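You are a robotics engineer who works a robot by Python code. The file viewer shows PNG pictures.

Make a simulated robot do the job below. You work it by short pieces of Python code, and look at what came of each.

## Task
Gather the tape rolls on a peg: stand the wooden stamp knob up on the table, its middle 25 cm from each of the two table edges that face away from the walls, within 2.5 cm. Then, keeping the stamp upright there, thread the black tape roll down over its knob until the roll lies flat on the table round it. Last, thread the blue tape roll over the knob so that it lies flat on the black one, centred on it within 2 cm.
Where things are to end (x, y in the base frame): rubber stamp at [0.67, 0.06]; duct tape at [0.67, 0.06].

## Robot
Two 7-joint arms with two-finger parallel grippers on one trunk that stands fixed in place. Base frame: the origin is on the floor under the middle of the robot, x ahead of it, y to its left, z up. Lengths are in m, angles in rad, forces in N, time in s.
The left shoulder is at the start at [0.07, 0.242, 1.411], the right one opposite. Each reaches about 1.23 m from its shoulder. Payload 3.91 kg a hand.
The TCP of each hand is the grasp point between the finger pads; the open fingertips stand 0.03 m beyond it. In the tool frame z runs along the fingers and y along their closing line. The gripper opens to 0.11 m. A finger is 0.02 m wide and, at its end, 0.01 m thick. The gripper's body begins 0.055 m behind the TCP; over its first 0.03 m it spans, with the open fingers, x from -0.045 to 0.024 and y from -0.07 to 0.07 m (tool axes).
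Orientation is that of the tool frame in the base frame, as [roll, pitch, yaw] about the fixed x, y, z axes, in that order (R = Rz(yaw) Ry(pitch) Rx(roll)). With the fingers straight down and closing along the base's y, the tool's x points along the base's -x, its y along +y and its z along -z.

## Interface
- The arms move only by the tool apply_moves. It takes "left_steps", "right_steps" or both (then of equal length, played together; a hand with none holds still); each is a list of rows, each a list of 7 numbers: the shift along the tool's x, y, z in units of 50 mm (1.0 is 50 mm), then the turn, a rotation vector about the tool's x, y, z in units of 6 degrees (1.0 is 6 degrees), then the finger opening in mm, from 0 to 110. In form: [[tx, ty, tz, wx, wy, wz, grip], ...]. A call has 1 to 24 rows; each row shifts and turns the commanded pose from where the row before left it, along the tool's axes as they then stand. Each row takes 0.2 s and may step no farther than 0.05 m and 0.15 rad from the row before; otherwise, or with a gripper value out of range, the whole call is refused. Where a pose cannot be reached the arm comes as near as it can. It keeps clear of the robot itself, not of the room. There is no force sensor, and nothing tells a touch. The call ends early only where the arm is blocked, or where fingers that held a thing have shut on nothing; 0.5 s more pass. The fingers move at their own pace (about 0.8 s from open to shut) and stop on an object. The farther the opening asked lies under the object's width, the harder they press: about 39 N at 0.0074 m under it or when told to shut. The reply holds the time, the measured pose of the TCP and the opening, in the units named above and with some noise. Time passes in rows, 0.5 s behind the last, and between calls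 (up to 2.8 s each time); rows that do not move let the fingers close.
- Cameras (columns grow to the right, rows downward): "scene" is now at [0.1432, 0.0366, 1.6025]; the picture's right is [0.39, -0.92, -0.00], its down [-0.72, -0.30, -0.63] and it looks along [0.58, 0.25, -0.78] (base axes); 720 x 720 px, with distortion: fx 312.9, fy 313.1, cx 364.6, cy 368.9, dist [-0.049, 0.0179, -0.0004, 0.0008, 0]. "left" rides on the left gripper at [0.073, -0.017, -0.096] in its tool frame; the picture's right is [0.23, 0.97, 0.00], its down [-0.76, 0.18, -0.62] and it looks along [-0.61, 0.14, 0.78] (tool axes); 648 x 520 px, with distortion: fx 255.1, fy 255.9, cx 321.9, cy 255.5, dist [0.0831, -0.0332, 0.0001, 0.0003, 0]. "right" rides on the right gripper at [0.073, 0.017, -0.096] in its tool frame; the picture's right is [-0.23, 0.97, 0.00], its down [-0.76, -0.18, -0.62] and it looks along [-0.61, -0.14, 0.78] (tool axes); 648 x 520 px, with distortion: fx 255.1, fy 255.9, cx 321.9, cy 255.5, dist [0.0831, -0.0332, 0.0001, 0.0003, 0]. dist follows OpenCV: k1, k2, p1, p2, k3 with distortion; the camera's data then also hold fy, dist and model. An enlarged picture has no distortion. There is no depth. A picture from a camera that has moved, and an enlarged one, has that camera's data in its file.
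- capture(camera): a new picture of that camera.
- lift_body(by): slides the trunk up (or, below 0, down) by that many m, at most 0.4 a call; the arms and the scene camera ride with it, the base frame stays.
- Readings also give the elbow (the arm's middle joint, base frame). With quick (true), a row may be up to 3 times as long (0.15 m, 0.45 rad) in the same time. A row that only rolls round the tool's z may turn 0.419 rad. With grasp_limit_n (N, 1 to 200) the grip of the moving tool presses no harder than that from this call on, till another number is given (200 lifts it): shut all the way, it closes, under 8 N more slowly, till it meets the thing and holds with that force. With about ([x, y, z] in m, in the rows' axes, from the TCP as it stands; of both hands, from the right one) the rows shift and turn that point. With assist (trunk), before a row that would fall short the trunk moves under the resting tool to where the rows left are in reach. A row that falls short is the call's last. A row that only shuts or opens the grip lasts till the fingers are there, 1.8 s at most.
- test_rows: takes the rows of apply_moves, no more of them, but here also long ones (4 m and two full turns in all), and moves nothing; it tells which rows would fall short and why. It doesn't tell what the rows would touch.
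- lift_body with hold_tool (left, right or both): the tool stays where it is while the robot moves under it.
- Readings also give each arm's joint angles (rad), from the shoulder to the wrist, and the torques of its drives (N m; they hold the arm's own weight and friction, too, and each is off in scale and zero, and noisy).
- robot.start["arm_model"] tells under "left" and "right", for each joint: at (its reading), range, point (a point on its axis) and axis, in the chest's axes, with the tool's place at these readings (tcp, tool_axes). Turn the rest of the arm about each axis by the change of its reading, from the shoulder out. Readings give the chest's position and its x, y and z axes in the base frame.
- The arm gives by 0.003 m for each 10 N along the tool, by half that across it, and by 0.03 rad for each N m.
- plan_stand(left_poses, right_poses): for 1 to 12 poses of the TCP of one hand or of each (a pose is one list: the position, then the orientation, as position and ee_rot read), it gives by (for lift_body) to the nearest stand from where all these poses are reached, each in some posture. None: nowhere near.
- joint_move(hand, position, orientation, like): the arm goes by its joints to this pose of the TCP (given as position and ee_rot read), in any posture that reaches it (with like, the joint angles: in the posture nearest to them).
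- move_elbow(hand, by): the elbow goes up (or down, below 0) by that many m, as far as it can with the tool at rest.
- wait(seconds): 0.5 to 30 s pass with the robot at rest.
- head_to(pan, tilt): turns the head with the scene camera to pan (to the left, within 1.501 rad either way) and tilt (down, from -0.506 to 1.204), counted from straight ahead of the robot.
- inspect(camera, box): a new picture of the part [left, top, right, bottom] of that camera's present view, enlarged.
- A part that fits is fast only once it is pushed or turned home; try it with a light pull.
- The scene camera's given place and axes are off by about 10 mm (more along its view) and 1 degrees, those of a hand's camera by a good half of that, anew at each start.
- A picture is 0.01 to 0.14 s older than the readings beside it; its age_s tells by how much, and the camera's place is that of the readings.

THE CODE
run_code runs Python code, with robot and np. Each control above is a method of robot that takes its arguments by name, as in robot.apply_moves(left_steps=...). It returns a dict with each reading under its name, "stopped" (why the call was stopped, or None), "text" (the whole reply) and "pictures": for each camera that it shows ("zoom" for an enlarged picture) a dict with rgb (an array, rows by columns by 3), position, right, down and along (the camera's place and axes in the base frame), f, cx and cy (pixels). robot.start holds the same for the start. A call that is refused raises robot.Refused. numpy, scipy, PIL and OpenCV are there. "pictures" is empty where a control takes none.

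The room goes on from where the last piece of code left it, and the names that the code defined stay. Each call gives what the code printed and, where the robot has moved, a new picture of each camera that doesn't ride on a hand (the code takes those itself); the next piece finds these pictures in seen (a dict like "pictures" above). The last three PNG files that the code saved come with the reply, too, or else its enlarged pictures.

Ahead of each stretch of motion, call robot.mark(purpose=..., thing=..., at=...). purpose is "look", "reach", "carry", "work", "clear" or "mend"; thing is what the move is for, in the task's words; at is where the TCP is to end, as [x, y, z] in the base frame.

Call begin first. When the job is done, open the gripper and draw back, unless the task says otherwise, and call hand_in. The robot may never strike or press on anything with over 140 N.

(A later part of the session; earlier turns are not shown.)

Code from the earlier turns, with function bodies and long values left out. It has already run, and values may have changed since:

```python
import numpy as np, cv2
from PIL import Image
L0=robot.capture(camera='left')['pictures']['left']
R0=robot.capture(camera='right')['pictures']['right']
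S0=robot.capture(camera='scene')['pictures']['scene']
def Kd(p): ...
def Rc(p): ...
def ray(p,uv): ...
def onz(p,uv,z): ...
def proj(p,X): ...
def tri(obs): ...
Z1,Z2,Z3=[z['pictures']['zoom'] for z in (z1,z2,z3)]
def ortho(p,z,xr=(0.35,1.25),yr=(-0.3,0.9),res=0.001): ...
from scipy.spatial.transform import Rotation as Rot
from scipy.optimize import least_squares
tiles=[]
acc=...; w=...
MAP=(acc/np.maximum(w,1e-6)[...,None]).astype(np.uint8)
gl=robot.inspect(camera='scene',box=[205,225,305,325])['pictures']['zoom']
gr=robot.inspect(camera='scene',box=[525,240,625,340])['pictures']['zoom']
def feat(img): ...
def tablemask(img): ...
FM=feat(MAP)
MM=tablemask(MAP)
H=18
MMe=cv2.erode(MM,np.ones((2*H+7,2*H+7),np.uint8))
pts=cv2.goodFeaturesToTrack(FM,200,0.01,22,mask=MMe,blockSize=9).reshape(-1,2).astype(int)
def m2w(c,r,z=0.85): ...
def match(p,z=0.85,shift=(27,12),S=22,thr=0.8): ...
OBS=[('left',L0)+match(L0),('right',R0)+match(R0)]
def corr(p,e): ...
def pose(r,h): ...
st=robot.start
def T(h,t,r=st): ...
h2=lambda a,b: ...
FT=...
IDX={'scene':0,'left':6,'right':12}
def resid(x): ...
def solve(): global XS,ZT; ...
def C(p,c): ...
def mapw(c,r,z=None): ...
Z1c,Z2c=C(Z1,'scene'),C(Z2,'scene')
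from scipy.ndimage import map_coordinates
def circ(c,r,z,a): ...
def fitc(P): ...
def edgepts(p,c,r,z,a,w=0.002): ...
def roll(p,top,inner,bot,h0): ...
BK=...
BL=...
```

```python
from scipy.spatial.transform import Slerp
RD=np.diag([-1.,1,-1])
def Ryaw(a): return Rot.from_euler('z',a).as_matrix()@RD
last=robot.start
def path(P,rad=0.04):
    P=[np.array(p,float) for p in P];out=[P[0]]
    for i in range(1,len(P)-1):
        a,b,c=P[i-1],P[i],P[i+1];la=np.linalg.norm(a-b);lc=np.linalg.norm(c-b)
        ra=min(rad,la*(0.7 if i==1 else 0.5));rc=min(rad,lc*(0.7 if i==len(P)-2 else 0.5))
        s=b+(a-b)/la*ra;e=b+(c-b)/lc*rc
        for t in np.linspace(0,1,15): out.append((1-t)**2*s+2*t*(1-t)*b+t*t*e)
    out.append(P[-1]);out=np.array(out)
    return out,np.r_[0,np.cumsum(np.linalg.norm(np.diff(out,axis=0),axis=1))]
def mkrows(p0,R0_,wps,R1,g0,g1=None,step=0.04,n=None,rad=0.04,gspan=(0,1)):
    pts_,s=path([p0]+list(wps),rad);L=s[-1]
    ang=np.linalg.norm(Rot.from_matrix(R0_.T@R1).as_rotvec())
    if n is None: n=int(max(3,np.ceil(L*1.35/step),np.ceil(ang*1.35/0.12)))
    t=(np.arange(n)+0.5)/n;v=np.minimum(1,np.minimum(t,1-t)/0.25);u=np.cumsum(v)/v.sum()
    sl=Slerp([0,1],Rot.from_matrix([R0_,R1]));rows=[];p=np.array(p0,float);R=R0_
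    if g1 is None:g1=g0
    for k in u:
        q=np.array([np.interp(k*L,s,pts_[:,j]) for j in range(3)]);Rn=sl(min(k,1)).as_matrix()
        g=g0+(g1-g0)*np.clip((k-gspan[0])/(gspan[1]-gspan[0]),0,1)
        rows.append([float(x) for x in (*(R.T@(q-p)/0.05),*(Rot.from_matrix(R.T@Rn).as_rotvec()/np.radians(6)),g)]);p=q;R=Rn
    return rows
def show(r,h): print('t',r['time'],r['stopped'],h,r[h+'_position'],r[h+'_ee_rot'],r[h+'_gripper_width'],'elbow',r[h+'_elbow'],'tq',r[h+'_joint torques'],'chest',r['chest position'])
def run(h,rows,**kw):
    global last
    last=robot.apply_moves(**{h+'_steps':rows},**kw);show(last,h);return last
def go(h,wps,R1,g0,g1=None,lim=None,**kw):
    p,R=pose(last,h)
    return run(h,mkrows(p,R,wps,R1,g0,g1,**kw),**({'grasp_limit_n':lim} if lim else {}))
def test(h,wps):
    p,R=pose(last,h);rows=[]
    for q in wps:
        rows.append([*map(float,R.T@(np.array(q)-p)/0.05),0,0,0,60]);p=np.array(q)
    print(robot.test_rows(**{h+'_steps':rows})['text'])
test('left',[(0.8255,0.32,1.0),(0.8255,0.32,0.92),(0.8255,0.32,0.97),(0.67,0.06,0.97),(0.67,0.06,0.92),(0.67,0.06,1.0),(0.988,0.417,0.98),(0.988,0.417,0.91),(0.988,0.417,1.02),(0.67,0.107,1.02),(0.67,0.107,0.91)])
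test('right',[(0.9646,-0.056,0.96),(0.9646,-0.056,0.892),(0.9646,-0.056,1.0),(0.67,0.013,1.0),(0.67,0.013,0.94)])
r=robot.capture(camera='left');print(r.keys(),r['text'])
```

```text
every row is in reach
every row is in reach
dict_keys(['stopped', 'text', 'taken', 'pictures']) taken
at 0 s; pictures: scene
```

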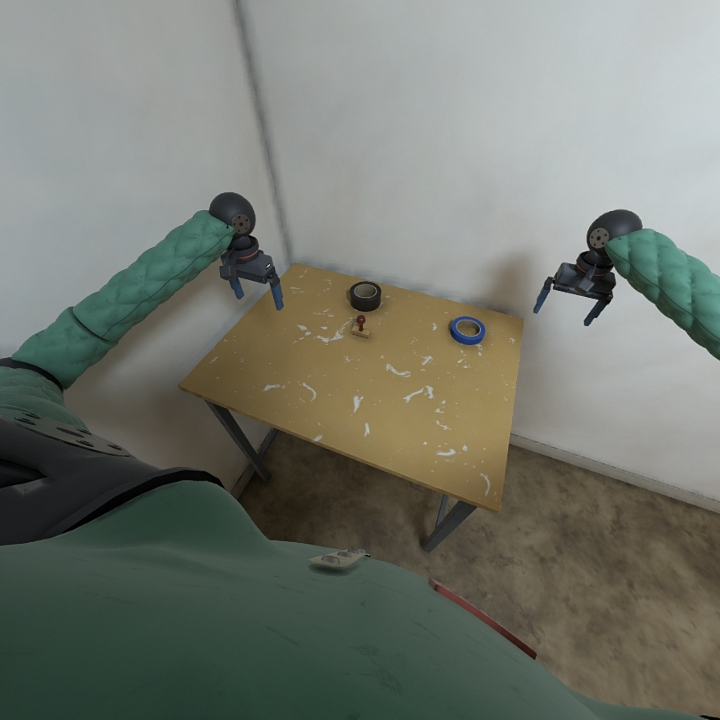

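```python
ST=np.array([0.8255,0.320])
robot.mark(purpose='reach',thing='wooden stamp',at=[0.8255,0.320,float(ZT+0.06)])
go('left',[(0.8255,0.32,ZT+0.16),(0.8255,0.32,ZT+0.125)],RD,110,60,rad=0.08)
L1=robot.capture(camera='left')['pictures']['left']
Image.fromarray(L1['rgb']).resize((1296,1040),Image.LANCZOS).save('L1.png')
m=match(L1,z=0.858,shift=lambda c,r:((0.9-mapw(c,r)[1])*1000-c,(1.25-mapw(c,r)[0])*1000-r),S=12)
print(len(m[0]));OBS.append(('left',L1)+m);solve()
uv=proj(C(L1,'left'),[(*ST,ZT+0.04)])[0];print(uv)
L1z=robot.inspect(camera='left',box=[int(uv[0]-60),int(uv[1]-60),int(uv[0]+60),int(uv[1]+60)])['pictures']['zoom']
Image.fromarray(L1z['rgb']).save('L1z.png')
```

```text
t 3.6 None left [0.823, 0.3198, 0.9859] [3.14, 0.0, 3.141] 0.0612 elbow [0.3865, 0.5727, 1.1218] tq [49.01, 19.75, 14.75, 0.09, -0.3, 0.07, 0.13] chest [0.0153, 0.0, 1.4088]
33
[[ 0.0041  0.0042 -0.0113 -0.0069  0.0126  0.0115]
 [ 0.0008  0.0006 -0.0001  0.0006 -0.0023  0.    ]
 [ 0.0012  0.0008 -0.0055 -0.0037 -0.0001  0.0064]] [0.8581 0.0096 0.0308 0.0554] sd z 0.0021540473838830483 rms 0.26545894420930244
[318.6537 180.3242]
at 4 s; pictures: scene, L1.png, L1z.png
```

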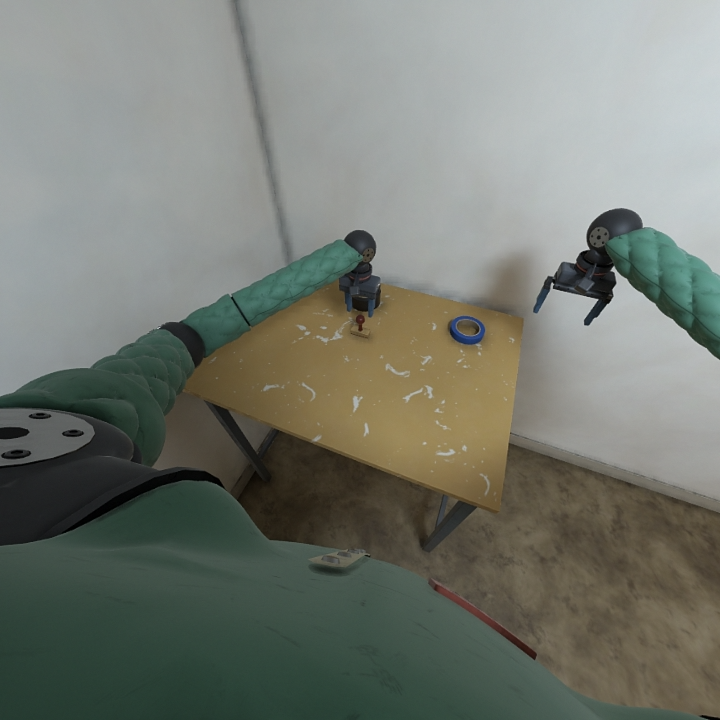

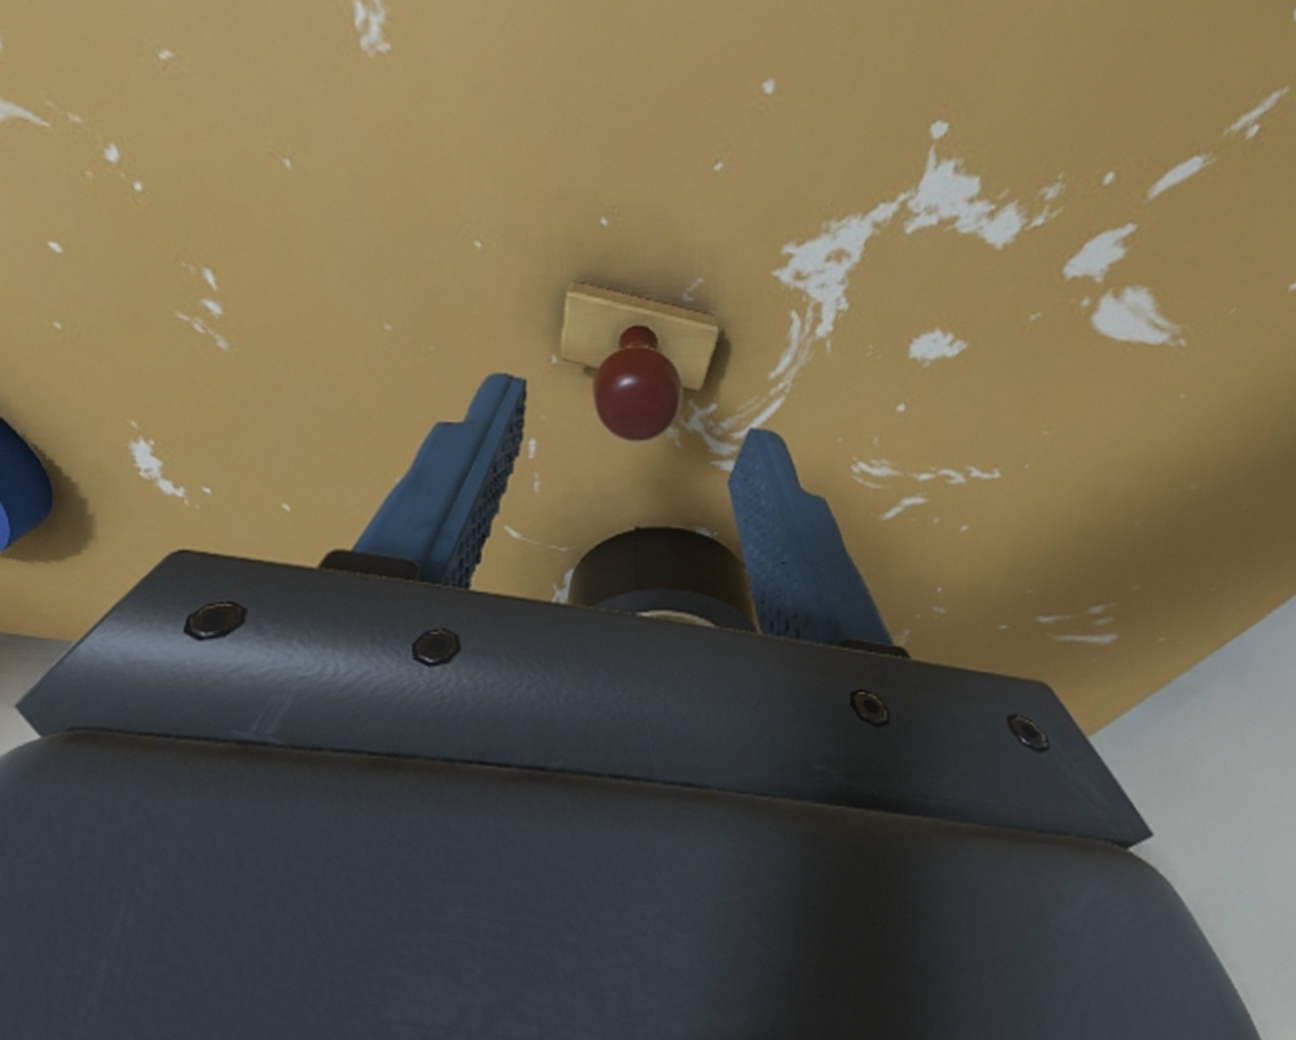

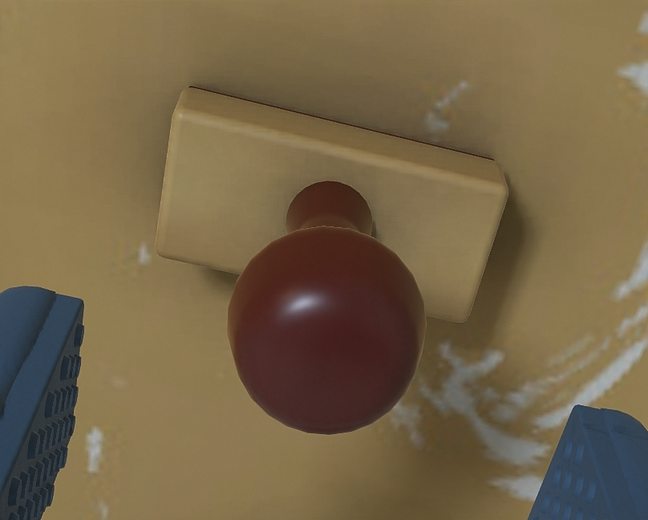

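```python
Z1c=C(Z1,'scene');Lz=C(L1z,'left')
print(tri([(Z1c,(295.5,430)),(Lz,(327,329))]))
B=onz(Lz,[(176,108),(509,190),(468,324),(154,256)],ZT+0.017);print(B,B.mean(0))
print(L1['position'],L1z['position'])
for i in range(5):
    q=robot.capture(camera='left')['pictures']['left'];print(q['position'],q['along'])
print(seen['scene']['position'],seen['scene']['along'])
```

```text
(array([0.8275, 0.3206, 0.9214]), [0.00022546074637940313, 0.0002254607463794311])
[[0.8142 0.2901 0.8751]
 [0.8146 0.3516 0.8751]
 [0.8417 0.352  0.8751]
 [0.8419 0.2898 0.8751]] [0.8281 0.3209 0.8751]
[0.7513 0.3047 1.0827] [0.7513 0.3047 1.0827]
[0.7513 0.3047 1.0827] [ 0.6056  0.1419 -0.7831]
[0.7513 0.3047 1.0827] [ 0.6056  0.1419 -0.7831]
[0.7513 0.3047 1.0827] [ 0.6056  0.1419 -0.7831]
[0.7513 0.3047 1.0827] [ 0.6056  0.1419 -0.7831]
[0.7513 0.3047 1.0827] [ 0.6056  0.1419 -0.7831]
[0.1459 0.0345 1.6014] [ 0.5772  0.2474 -0.7782]
at 4 s; pictures: none, as the robot has not moved
```

```python
ST=np.array([0.8277,0.3207])
robot.mark(purpose='reach',thing='wooden stamp',at=[0.8277,0.3207,0.922])
p,R=pose(last,'left')
rows=mkrows(p,R,[(*ST,0.922)],RD,60,48,step=0.025)+[[0,0,0,0,0,0,48],[0,0,0,0,0,0,0]]
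run('left',rows,grasp_limit_n=20)
G1=last
L2=robot.capture(camera='left')['pictures']['left'];print(L2['position'])
Image.fromarray(L2['rgb']).resize((1296,1040),Image.LANCZOS).save('L2.png')
```

```text
t 6.1 None left [0.8292, 0.3209, 0.9208] [3.14, -0.004, 3.14] 0.0291 elbow [0.3791, 0.5616, 1.1021] tq [51.44, 19.31, 14.18, -0.23, 0.05, 0.09, -0.01] chest [0.0155, -0.0002, 1.4088]
[0.7566 0.3043 1.016 ]
at 6 s; pictures: scene, L2.png
```

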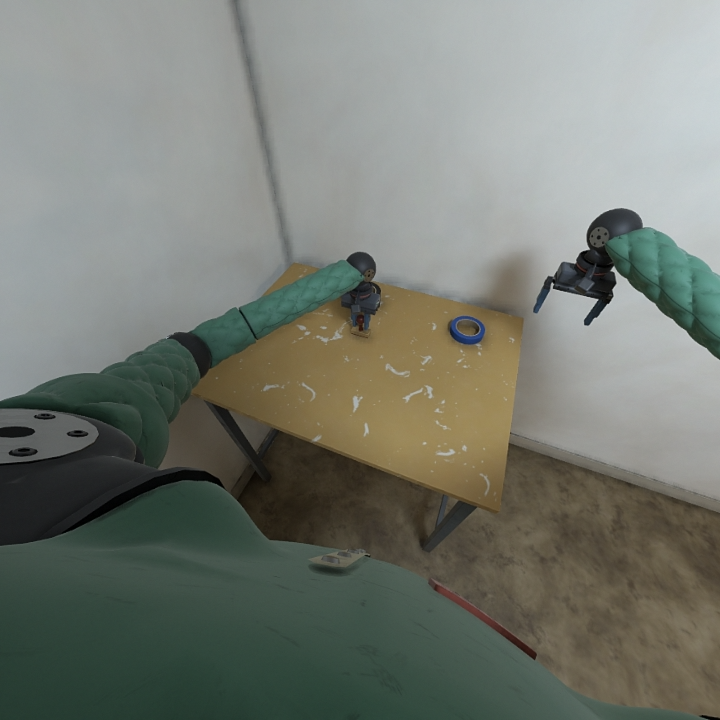

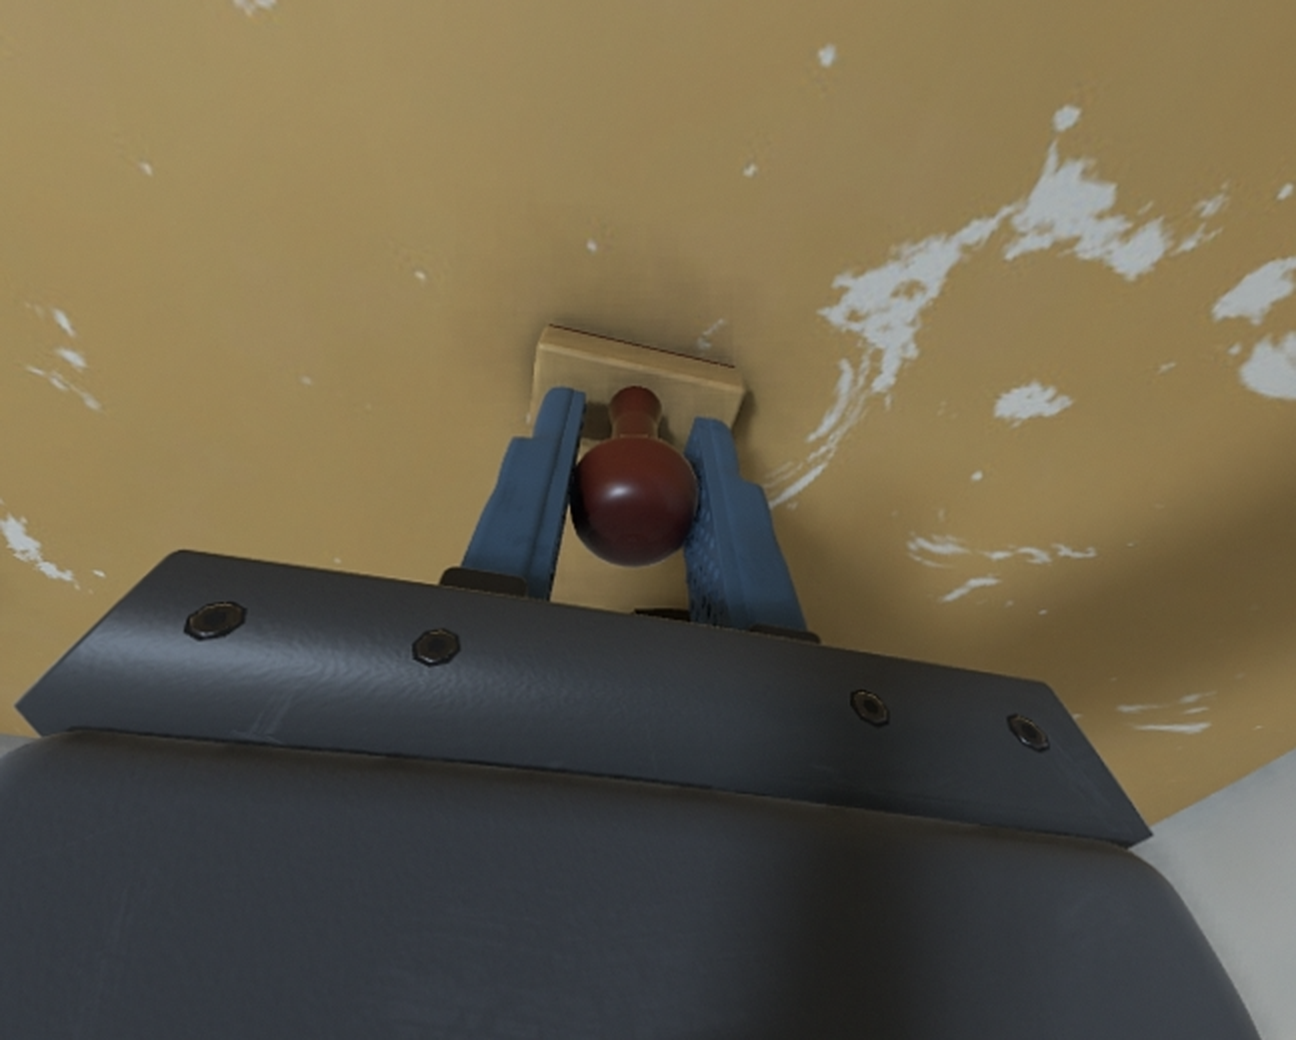

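```python
def addobs(h,p,dosolve=True):
    m=match(p,z=0.858,shift=lambda c,r:((0.9-mapw(c,r)[1])*1000-c,(1.25-mapw(c,r)[0])*1000-r),S=12)
    print('matches',len(m[0]));OBS.append((h,p)+m)
    if dosolve: solve()
def pnp(k):
    h,p,uvS,uvH=OBS[k];W=onz(C(S0,'scene'),uvS,ZT);pc=C(p,h)
    s=least_squares(lambda e:np.r_[((onz(corr(pc,e),uvH,ZT)-W)[:,:2]/0.0005).ravel(),e[:3]/0.005,e[3:]/0.01],np.zeros(6),loss='soft_l1',x_scale=0.01)
    q=corr(pc,s.x);return q,q['position']-pc['position'],s.x[3:]
addobs('left',L2,False)
robot.mark(purpose='carry',thing='wooden stamp',at=[0.671,0.061,0.921])
go('left',[(0.8292,0.3209,0.97),(0.671,0.061,0.97),(0.671,0.061,0.928)],RD,0,step=0.035)
L3=robot.capture(camera='left')['pictures']['left'];print(L3['position'])
Image.fromarray(L3['rgb']).resize((1296,1040),Image.LANCZOS).save('L3.png')
addobs('left',L3)
for k in range(len(OBS)):
    q,d,e=pnp(k);print(k,q['position'],d,e)
```

```text
matches 16
t 10.0 None left [0.6715, 0.0615, 0.9291] [-3.137, 0.004, 3.141] 0.0289 elbow [0.3927, 0.4782, 1.0441] tq [45.31, 8.75, 13.91, 0.44, -0.11, 0.26, 0.11] chest [0.0142, -0.0018, 1.4108]
[0.599  0.0454 1.0257]
matches 25
[[ 0.0048  0.0042 -0.0114 -0.007   0.0123  0.0111]
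 [ 0.0008  0.0006  0.0001  0.0008 -0.0012 -0.0005]
 [ 0.0011  0.0007 -0.0051 -0.0047 -0.0001  0.006 ]] [0.8577 0.0095 0.0307 0.0553] sd z 0.0020868360194825127 rms 0.28072097139230623
0 [0.543  0.4959 1.2249] [0.0002 0.0002 0.0004] [-0.0001 -0.0018  0.0002]
1 [ 0.7888 -0.189   1.2183] [0.0007 0.0003 0.0013] [ 0.0009 -0.0014 -0.0007]
2 [0.7514 0.3055 1.082 ] [-0.0003 -0.0001 -0.0009] [ 0.      0.0004 -0.    ]
3 [0.7565 0.3058 1.0175] [-0.0004  0.0005  0.0013] [-0.0014 -0.0003  0.0004]
4 [0.5991 0.0466 1.0251] [-0.0002  0.0003 -0.0008] [ 0.001   0.0013 -0.001 ]
at 10 s; pictures: scene, L3.png
```

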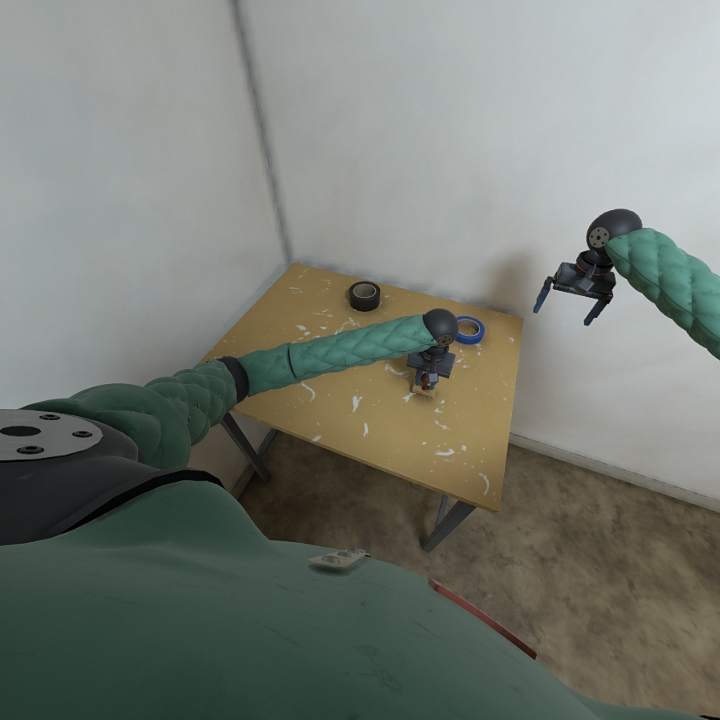

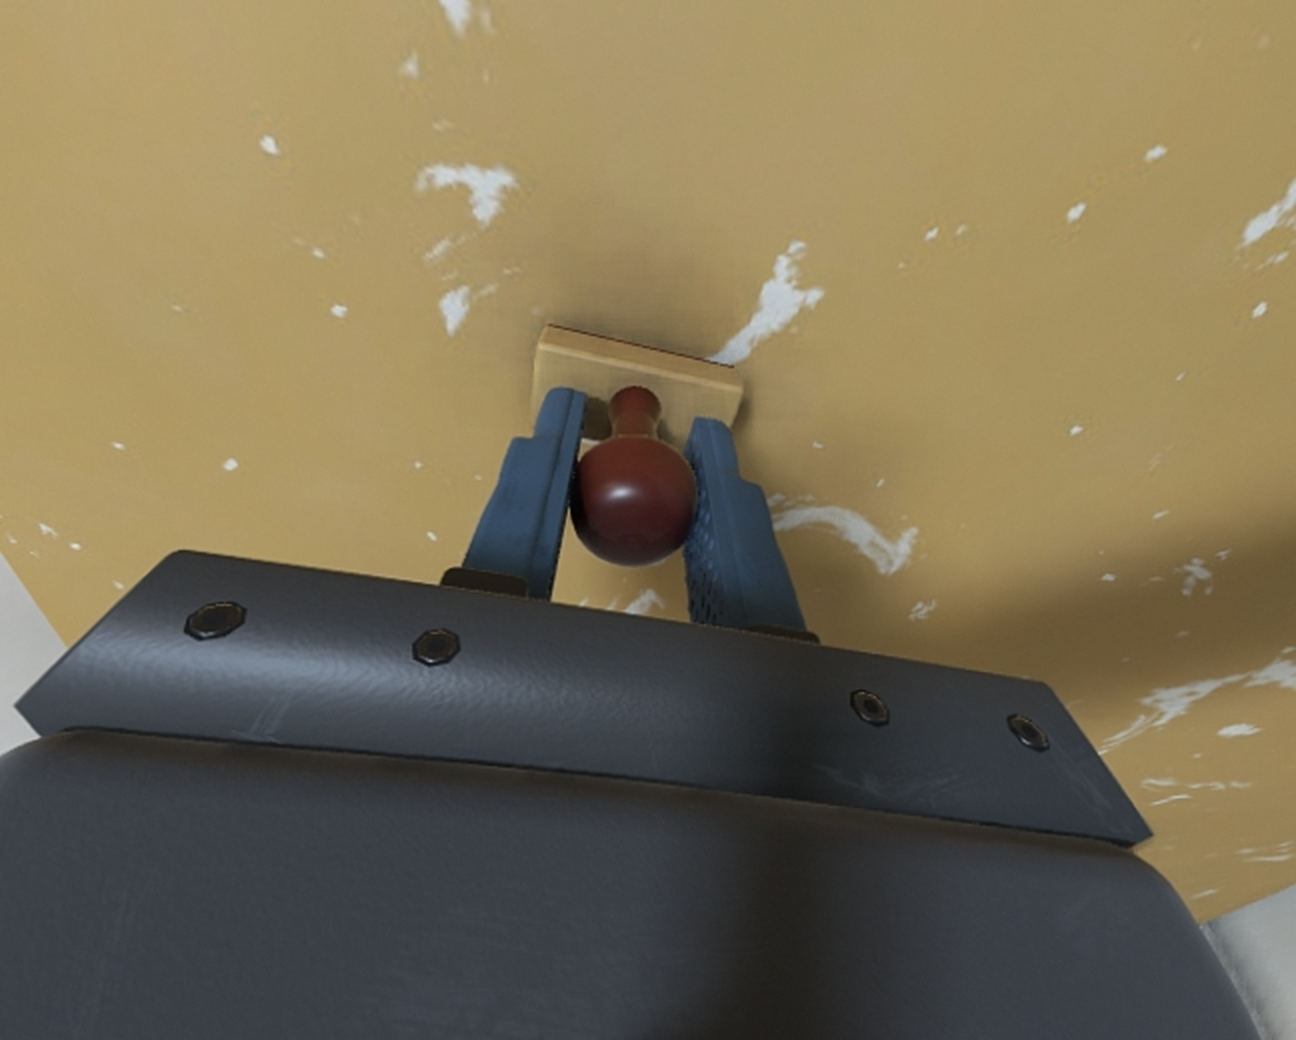

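```python
BK=roll(C(Z1,'scene'),[(214,228),(441,228),(327,156),(328,298)],[(251,226),(402,226),(327,180),(327,272)],[(330,375),(260,358)],0.05)[0];print(BK)
robot.mark(purpose='carry',thing='wooden stamp',at=[0.671,0.061,0.921])
run('left',[[0,0,0.08,0,0,0,0],[0,0,0.055,0,0,0,0],[0,0,0.031,0,0,0,0]])
L4=robot.capture(camera='left')['pictures']['left'];addobs('left',L4,False)
q,d,e=pnp(len(OBS)-1);print(q['position'],d,e)
if q['position'][2]<1.0185:
    robot.mark(purpose='clear',thing='wooden stamp',at=[0.671,0.061,0.921])
    run('left',[[0,0,0,0,0,0,48]])
    gy=BK[1]+0.0472
    robot.mark(purpose='reach',thing='black tape roll',at=[float(BK[0]),float(gy),0.91])
    p,R=pose(last,'left')
    go('left',[(p[0],p[1],1.03),(BK[0],gy,1.01),(BK[0],gy,0.962)],RD,48,46)
    L5=robot.capture(camera='left')['pictures']['left']
    Image.fromarray(L5['rgb']).resize((1296,1040),Image.LANCZOS).save('L5.png')
    ZS=robot.inspect(camera='scene',box=[365,325,485,445])['pictures']['zoom'];Image.fromarray(ZS['rgb']).save('ZS.png')
```

```text
[0.9889 0.37   0.0572 0.0377 0.048 ]
t 10.9 None left [0.6704, 0.0605, 0.9211] [-3.137, 0.002, -3.14] 0.0289 elbow [0.3911, 0.4791, 1.04] tq [44.89, 10.73, 12.62, 0.6, -0.18, 0.01, 0.06] chest [0.0139, -0.0018, 1.4109]
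matches 23
[0.5988 0.0471 1.0172] [-0.0002  0.0011  0.0001] [ 0.     -0.0012 -0.0018]
t 11.4 None left [0.6718, 0.0597, 0.9207] [-3.139, 0.002, -3.14] 0.0483 elbow [0.3923, 0.4778, 1.0449] tq [44.91, 10.37, 13.83, 1.11, -0.06, 0.05, 0.12] chest [0.0143, -0.0018, 1.4108]
t 16.7 None left [0.9873, 0.4177, 0.9616] [-3.137, 0.004, 3.141] 0.045 elbow [0.4846, 0.5209, 1.2014] tq [62.78, 12.83, 12.86, -1.67, -0.1, 0.06, 0.02] chest [0.0177, 0.0014, 1.41]
at 17 s; pictures: scene, L5.png, ZS.png
```

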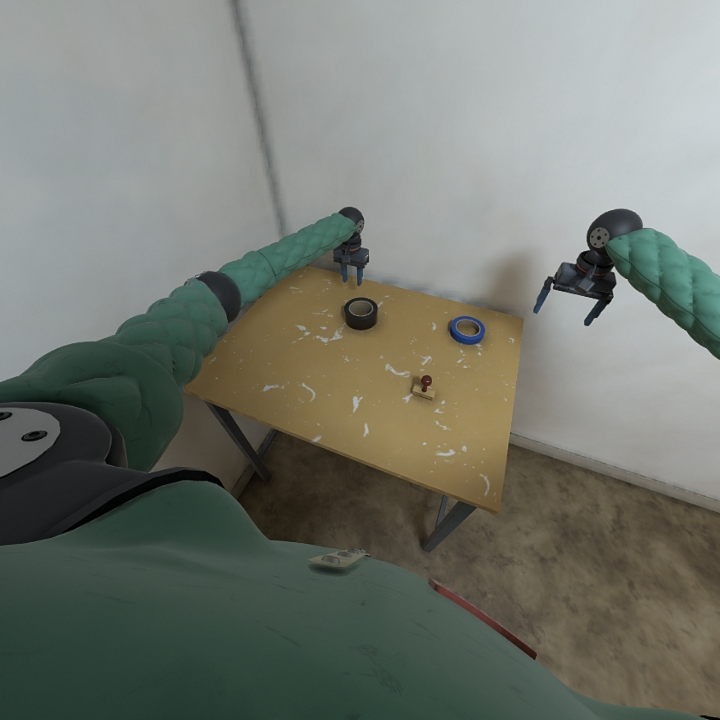

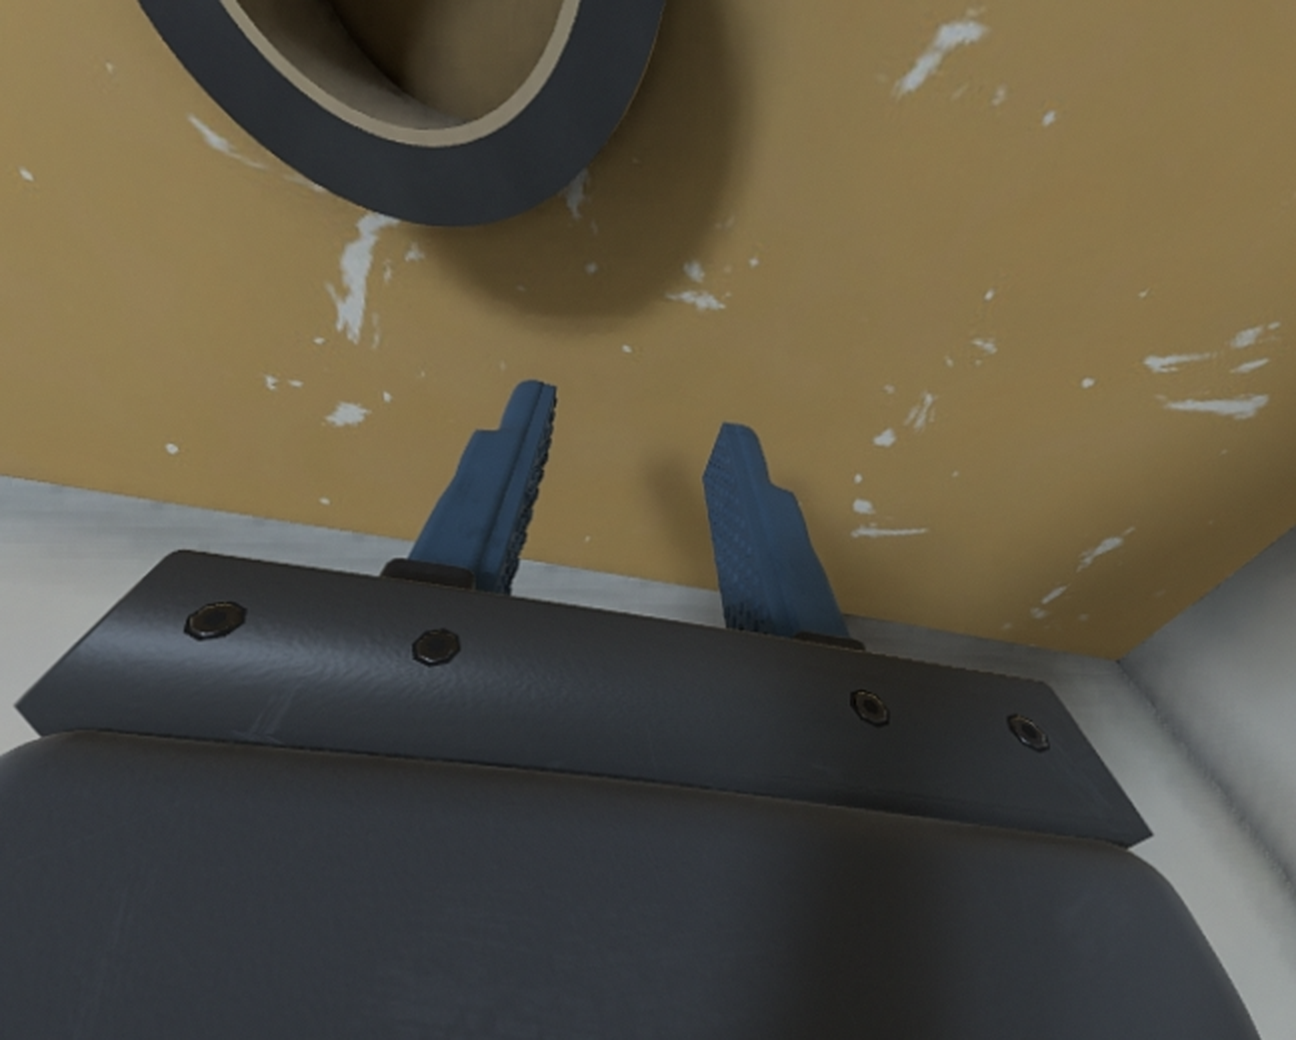

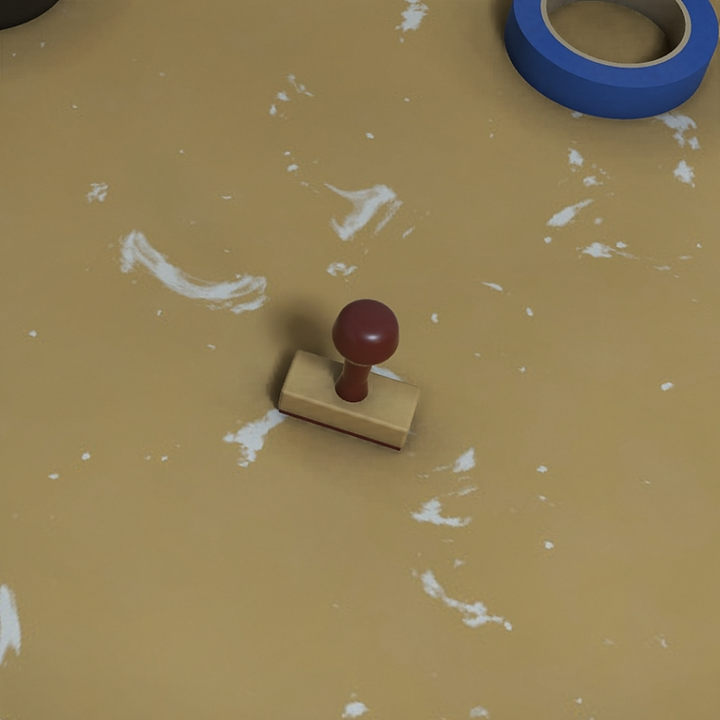

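```python
def reg(p,cam):
    m=match(p,z=0.858,shift=lambda c,r:(lambda w:((0.9-w[1])*1000-c,(1.25-w[0])*1000-r))(nomw(p,cam,mapw(c,r))),S=10)
    W=onz(C(S0,'scene'),m[0],ZT);pc=C(p,cam)
    s=least_squares(lambda e:np.r_[((onz(corr(pc,e),m[1],ZT)-W)[:,:2]/0.0005).ravel(),e[:3]/0.002,e[3:]/0.004],np.zeros(6),loss='soft_l1',x_scale=0.01)
    print('reg',len(W),s.x);return s.x
def nomw(p,cam,W):
    pc=C(p,cam);d=Rc(p)@(Rc(pc).T@(W-pc['position']));return p['position']+d*(0.858-p['position'][2])/d[2]
ZB=robot.inspect(camera='scene',box=[301,240,421,360])['pictures']['zoom'];Image.fromarray(ZB['rgb']).save('ZB.png')
ZA=robot.inspect(camera='scene',box=[160,200,540,580])['pictures']['zoom'];Image.fromarray(ZA['rgb']).save('ZA.png')
L6=robot.capture(camera='left')['pictures']['left'];Image.fromarray(L6['rgb']).resize((1296,1040),Image.LANCZOS).save('L6.png')
eS=reg(ZA,'scene');e6=reg(L6,'left')
ZSc=corr(C(ZS,'scene'),reg(ZS,'scene'))
print('stamp',onz(ZSc,[(365.5,332)],ZT+0.0635),onz(ZSc,[(279,393),(405,432),(420,387),(299,349)],ZT+0.017).mean(0))
for Lx in (L5,L6):
    Lc=corr(C(Lx,'left'),e6)
    c,r=fitc(onz(Lc,[h2(140,0),h2(270,150),h2(450,226),h2(590,160),h2(664,0)],ZT+0.048))
    print(c,r,fitc(onz(Lc,edgepts(Lc,c,r,ZT+0.048,np.linspace(-1,1,15),0.003),ZT+0.048)))
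```

```text
reg 161 [ 0.      0.0002  0.0001 -0.0001  0.0005  0.    ]
reg 16 [ 0.002  -0.001  -0.      0.003  -0.0009 -0.0012]
reg 39 [-0.0001  0.0005 -0.0002  0.0005  0.     -0.0002]
stamp [[0.6708 0.0598 0.9212]] [0.6708 0.0599 0.8747]
[0.8966 0.3469] 0.0568233233212565 (array([0.8961, 0.3466]), np.float64(0.05743116016452908))
[0.8966 0.3469] 0.0568233233212565 (array([0.8962, 0.3466]), np.float64(0.05735928878859777))
at 17 s; pictures: ZB.png, ZA.png, L6.png
```

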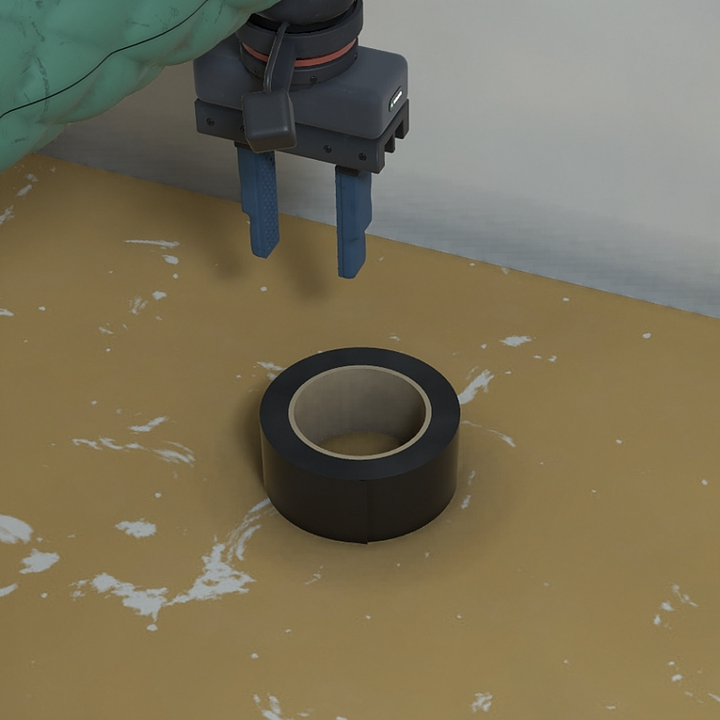

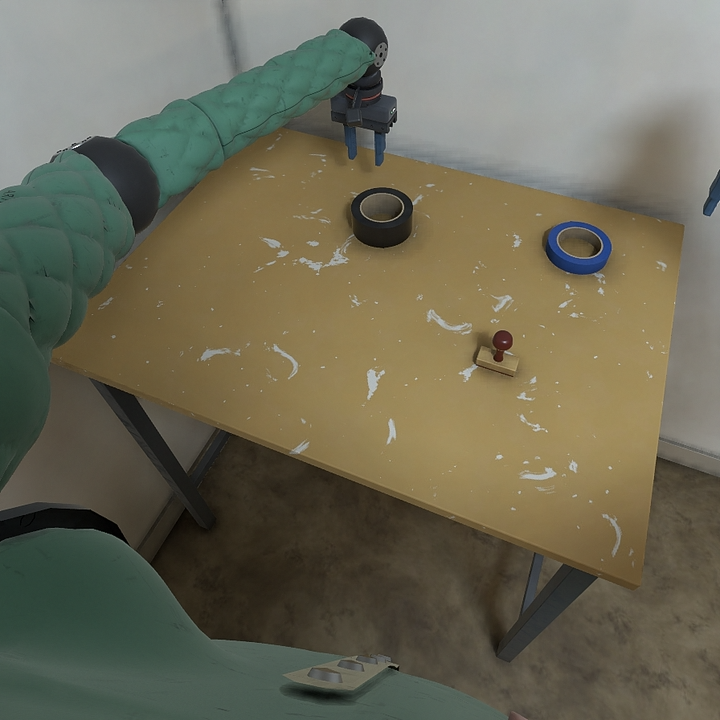

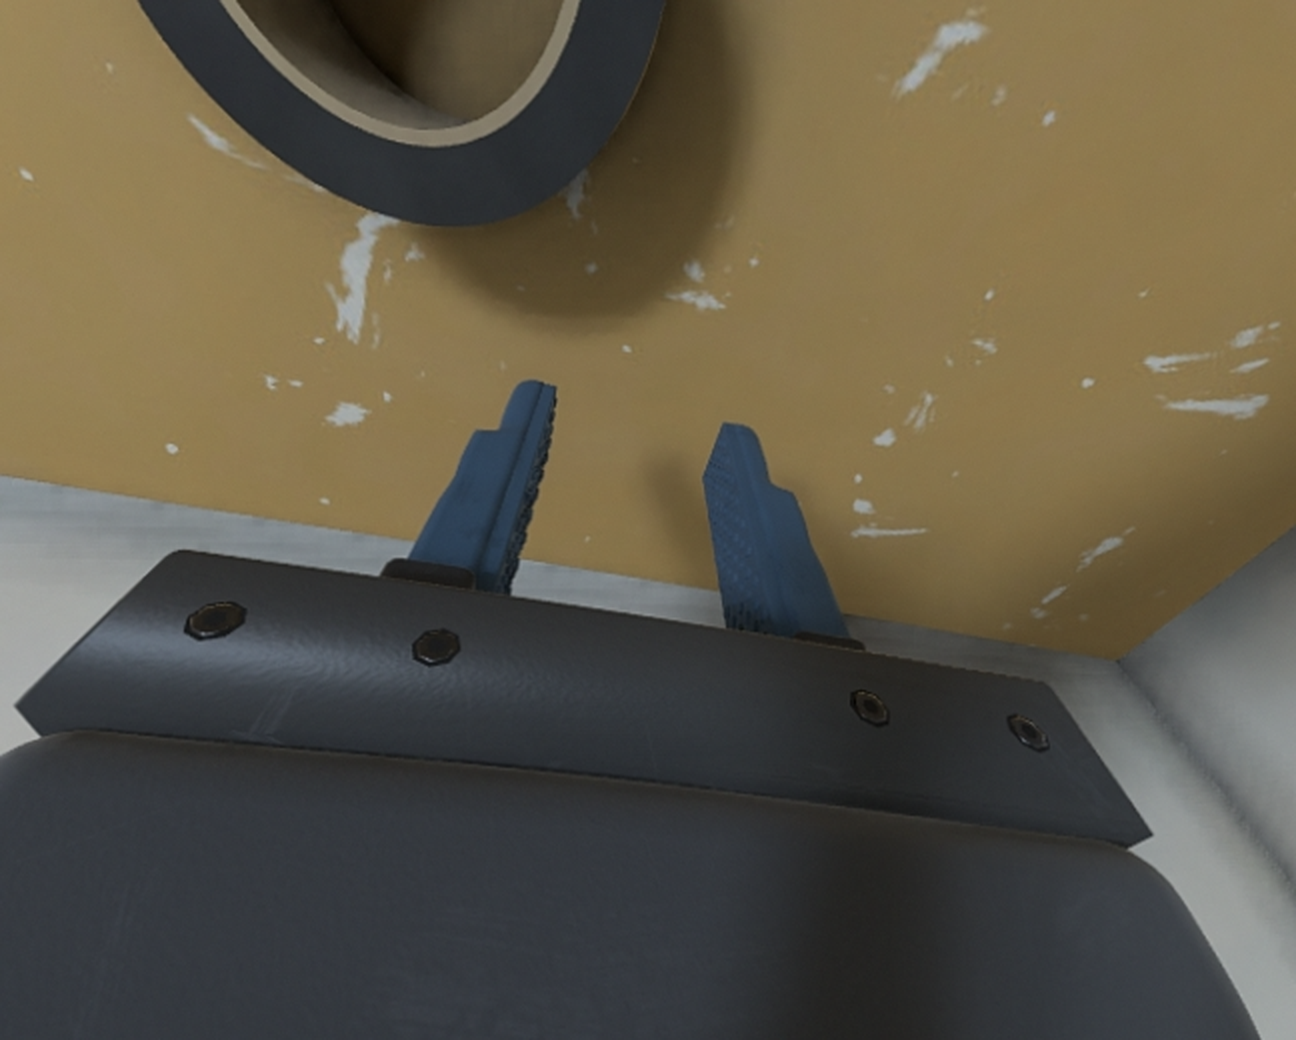

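```python
ZBc=corr(C(ZB,'scene'),eS)
BK=roll(ZBc,[(260,412),(461,412),(360,347),(360,480)],[(294,412),(426,412),(360,369),(360,456)],[(365,543),(300,527)],0.048)[0];print(BK)
Lc=C(L6,'left');p,R=pose(last,'left')
for uv in [(517,385),(501,428),(473,432),(457,475),(412,555),(556,386),(511,590)]:
    o=R.T@(Lc['position']-p);d=R.T@ray(Lc,h2(*uv))[0];print(uv,o+d*(0.009-o[0])/d[0])
off=corr(Lc,e6)['position']-Lc['position'];print(off)
gx,gy=0.8962,0.3466+0.0468
robot.mark(purpose='reach',thing='black tape roll',at=[gx,gy,0.91])
go('left',[(gx,gy,0.962),(gx,gy,0.948)],RD,45,rad=0.03)
L7=robot.capture(camera='left')['pictures']['left'];Image.fromarray(L7['rgb']).resize((1296,1040),Image.LANCZOS).save('L7.png')
Lc=C(L7,'left');print(Lc['position'])
print(fitc(onz(Lc,edgepts(Lc,BK[:2],0.0572,ZT+0.048,np.r_[np.linspace(-2.2,-0.6,15),np.linspace(2.1,4,15)],0.003),ZT+0.048)))
```

```text
[0.8962 0.3459 0.0572 0.0377 0.0479]
(517, 385) [ 0.009  -0.0349  0.0262]
(501, 428) [ 0.009  -0.0343  0.0044]
(473, 432) [ 0.009  -0.0394  0.0006]
(457, 475) [ 0.009  -0.0384 -0.0153]
(412, 555) [ 0.009  -0.039  -0.0376]
(556, 386) [ 0.009  -0.0255  0.0304]
(511, 590) [ 0.009  -0.0229 -0.0418]
[-0.0012  0.0017 -0.0006]
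t 18.0 None left [0.8965, 0.392, 0.9468] [3.135, 0.0, -3.141] 0.045 elbow [0.4206, 0.5843, 1.1747] tq [56.1, 19.11, 14.48, -1.33, 0.06, 0.14, 0.13] chest [0.0172, 0.0018, 1.4101]
[0.825  0.3762 1.0439]
(array([0.8983, 0.3458]), np.float64(0.057314420003211575))
at 18 s; pictures: scene, L7.png
```

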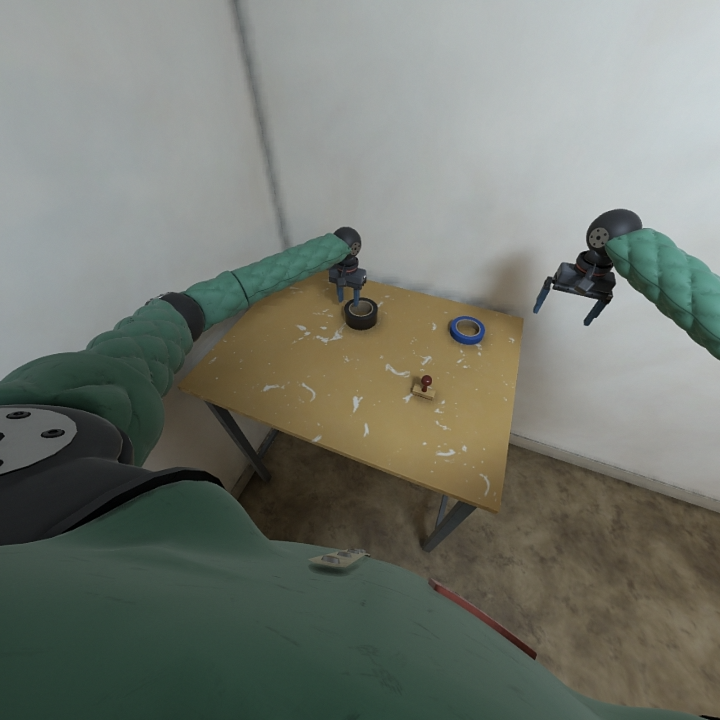

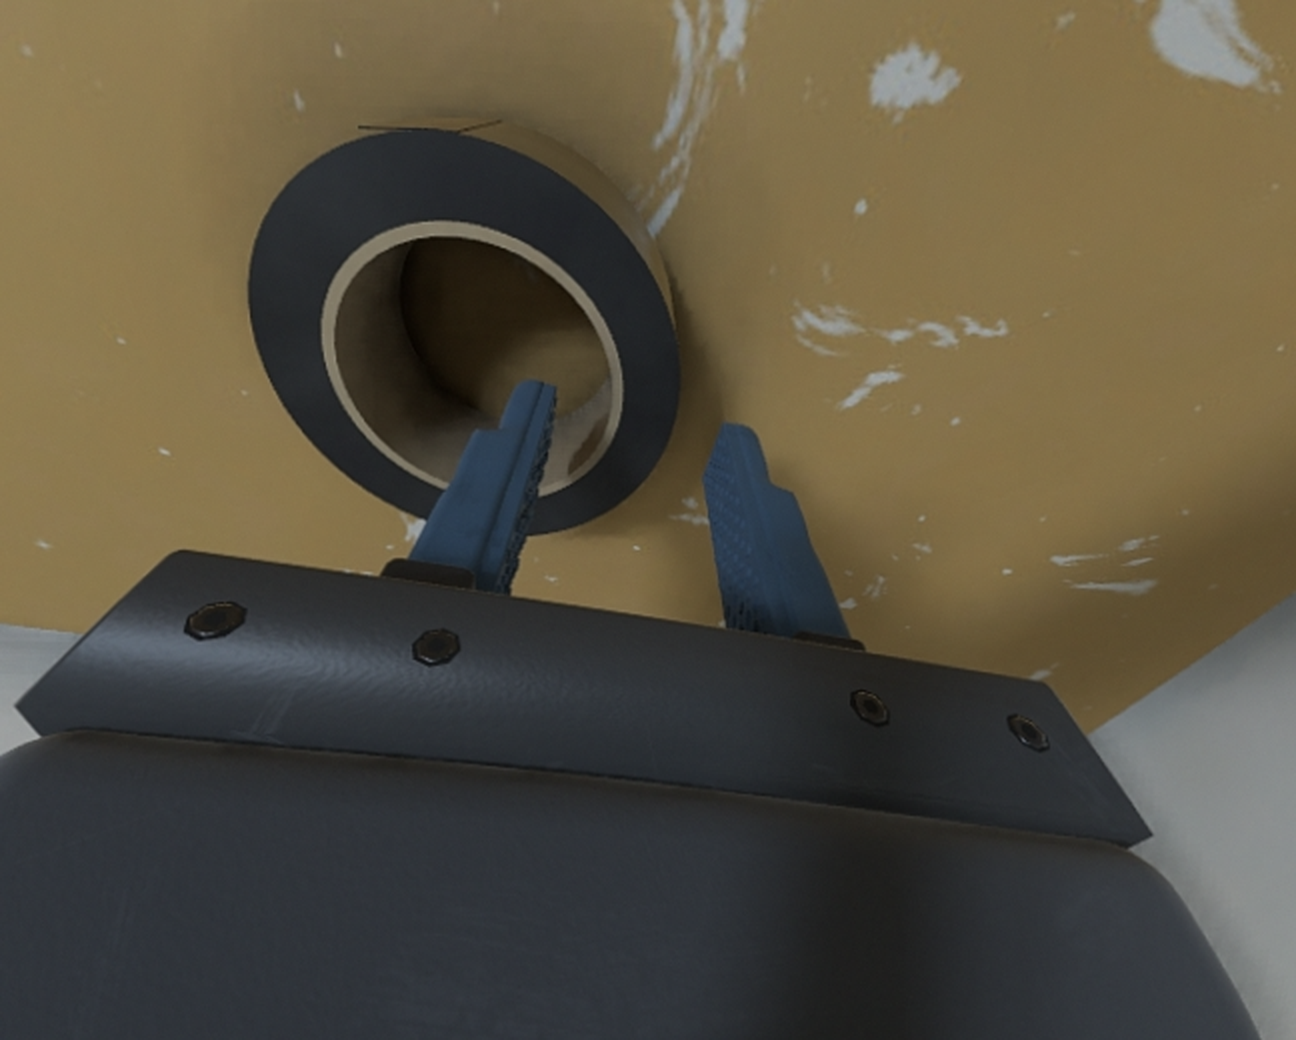

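```python
robot.mark(purpose='reach',thing='black tape roll',at=[0.8973,0.3925,0.911])
p,R=pose(last,'left')
rows=mkrows(p,R,[(0.8973,0.3925,0.911)],Rot.from_matrix([R,RD]).mean().as_matrix(),45,36,step=0.02)+[[0,0,0,0,0,0,36],[0,0,0,0,0,0,0]]
run('left',rows,grasp_limit_n=200)
L8=robot.capture(camera='left')['pictures']['left'];Image.fromarray(L8['rgb']).resize((1296,1040),Image.LANCZOS).save('L8.png')
def ring(pc,c,z,r,a,w=0.003):
    uv=edgepts(pc,c,r,z,a,w);d=ray(pc,uv);o=pc['position']
    def f(x):
        n=np.array([x[3],x[4],1.]);P=o+d*(((x[:3]-o)@n)/(d@n))[:,None]
        return np.linalg.norm(P-x[:3],axis=1)-r
    s=least_squares(f,[c[0],c[1],z,0,0],loss='cauchy',f_scale=0.0002,x_scale=[.001,.001,.001,.02,.02]);return s.x,np.median(np.abs(s.fun))
AA=np.r_[np.linspace(-2.9,-0.6,30),np.linspace(2.0,3.0,20)]
print(C(L8,'left')['position'],ring(C(L8,'left'),BK[:2],ZT+0.048,0.0573,AA))
try:
    e8=reg(L8,'left');print(corr(C(L8,'left'),e8)['position'],ring(corr(C(L8,'left'),e8),BK[:2],ZT+0.048,0.0573,AA))
except Exception as ex: print(ex)
```

```text
t 19.5 None left [0.8964, 0.3946, 0.912] [3.138, -0.005, 3.14] 0.0201 elbow [0.4208, 0.5704, 1.1619] tq [54.51, 19.22, 14.86, -1.86, -0.11, 0.12, 0.05] chest [0.0146, 0.002, 1.4096]
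[0.8249 0.3793 1.0089] (array([ 0.8975,  0.346 ,  0.9049, -0.0047,  0.0032]), np.float64(5.531970867397179e-05))
reg 14 [ 0.0003 -0.0004 -0.0002  0.0016  0.0017  0.0001]
[0.8244 0.3795 1.0088] (array([ 0.8968,  0.3464,  0.9049, -0.0012, -0.0011]), np.float64(4.927351358187393e-05))
at 20 s; pictures: scene, L8.png
```

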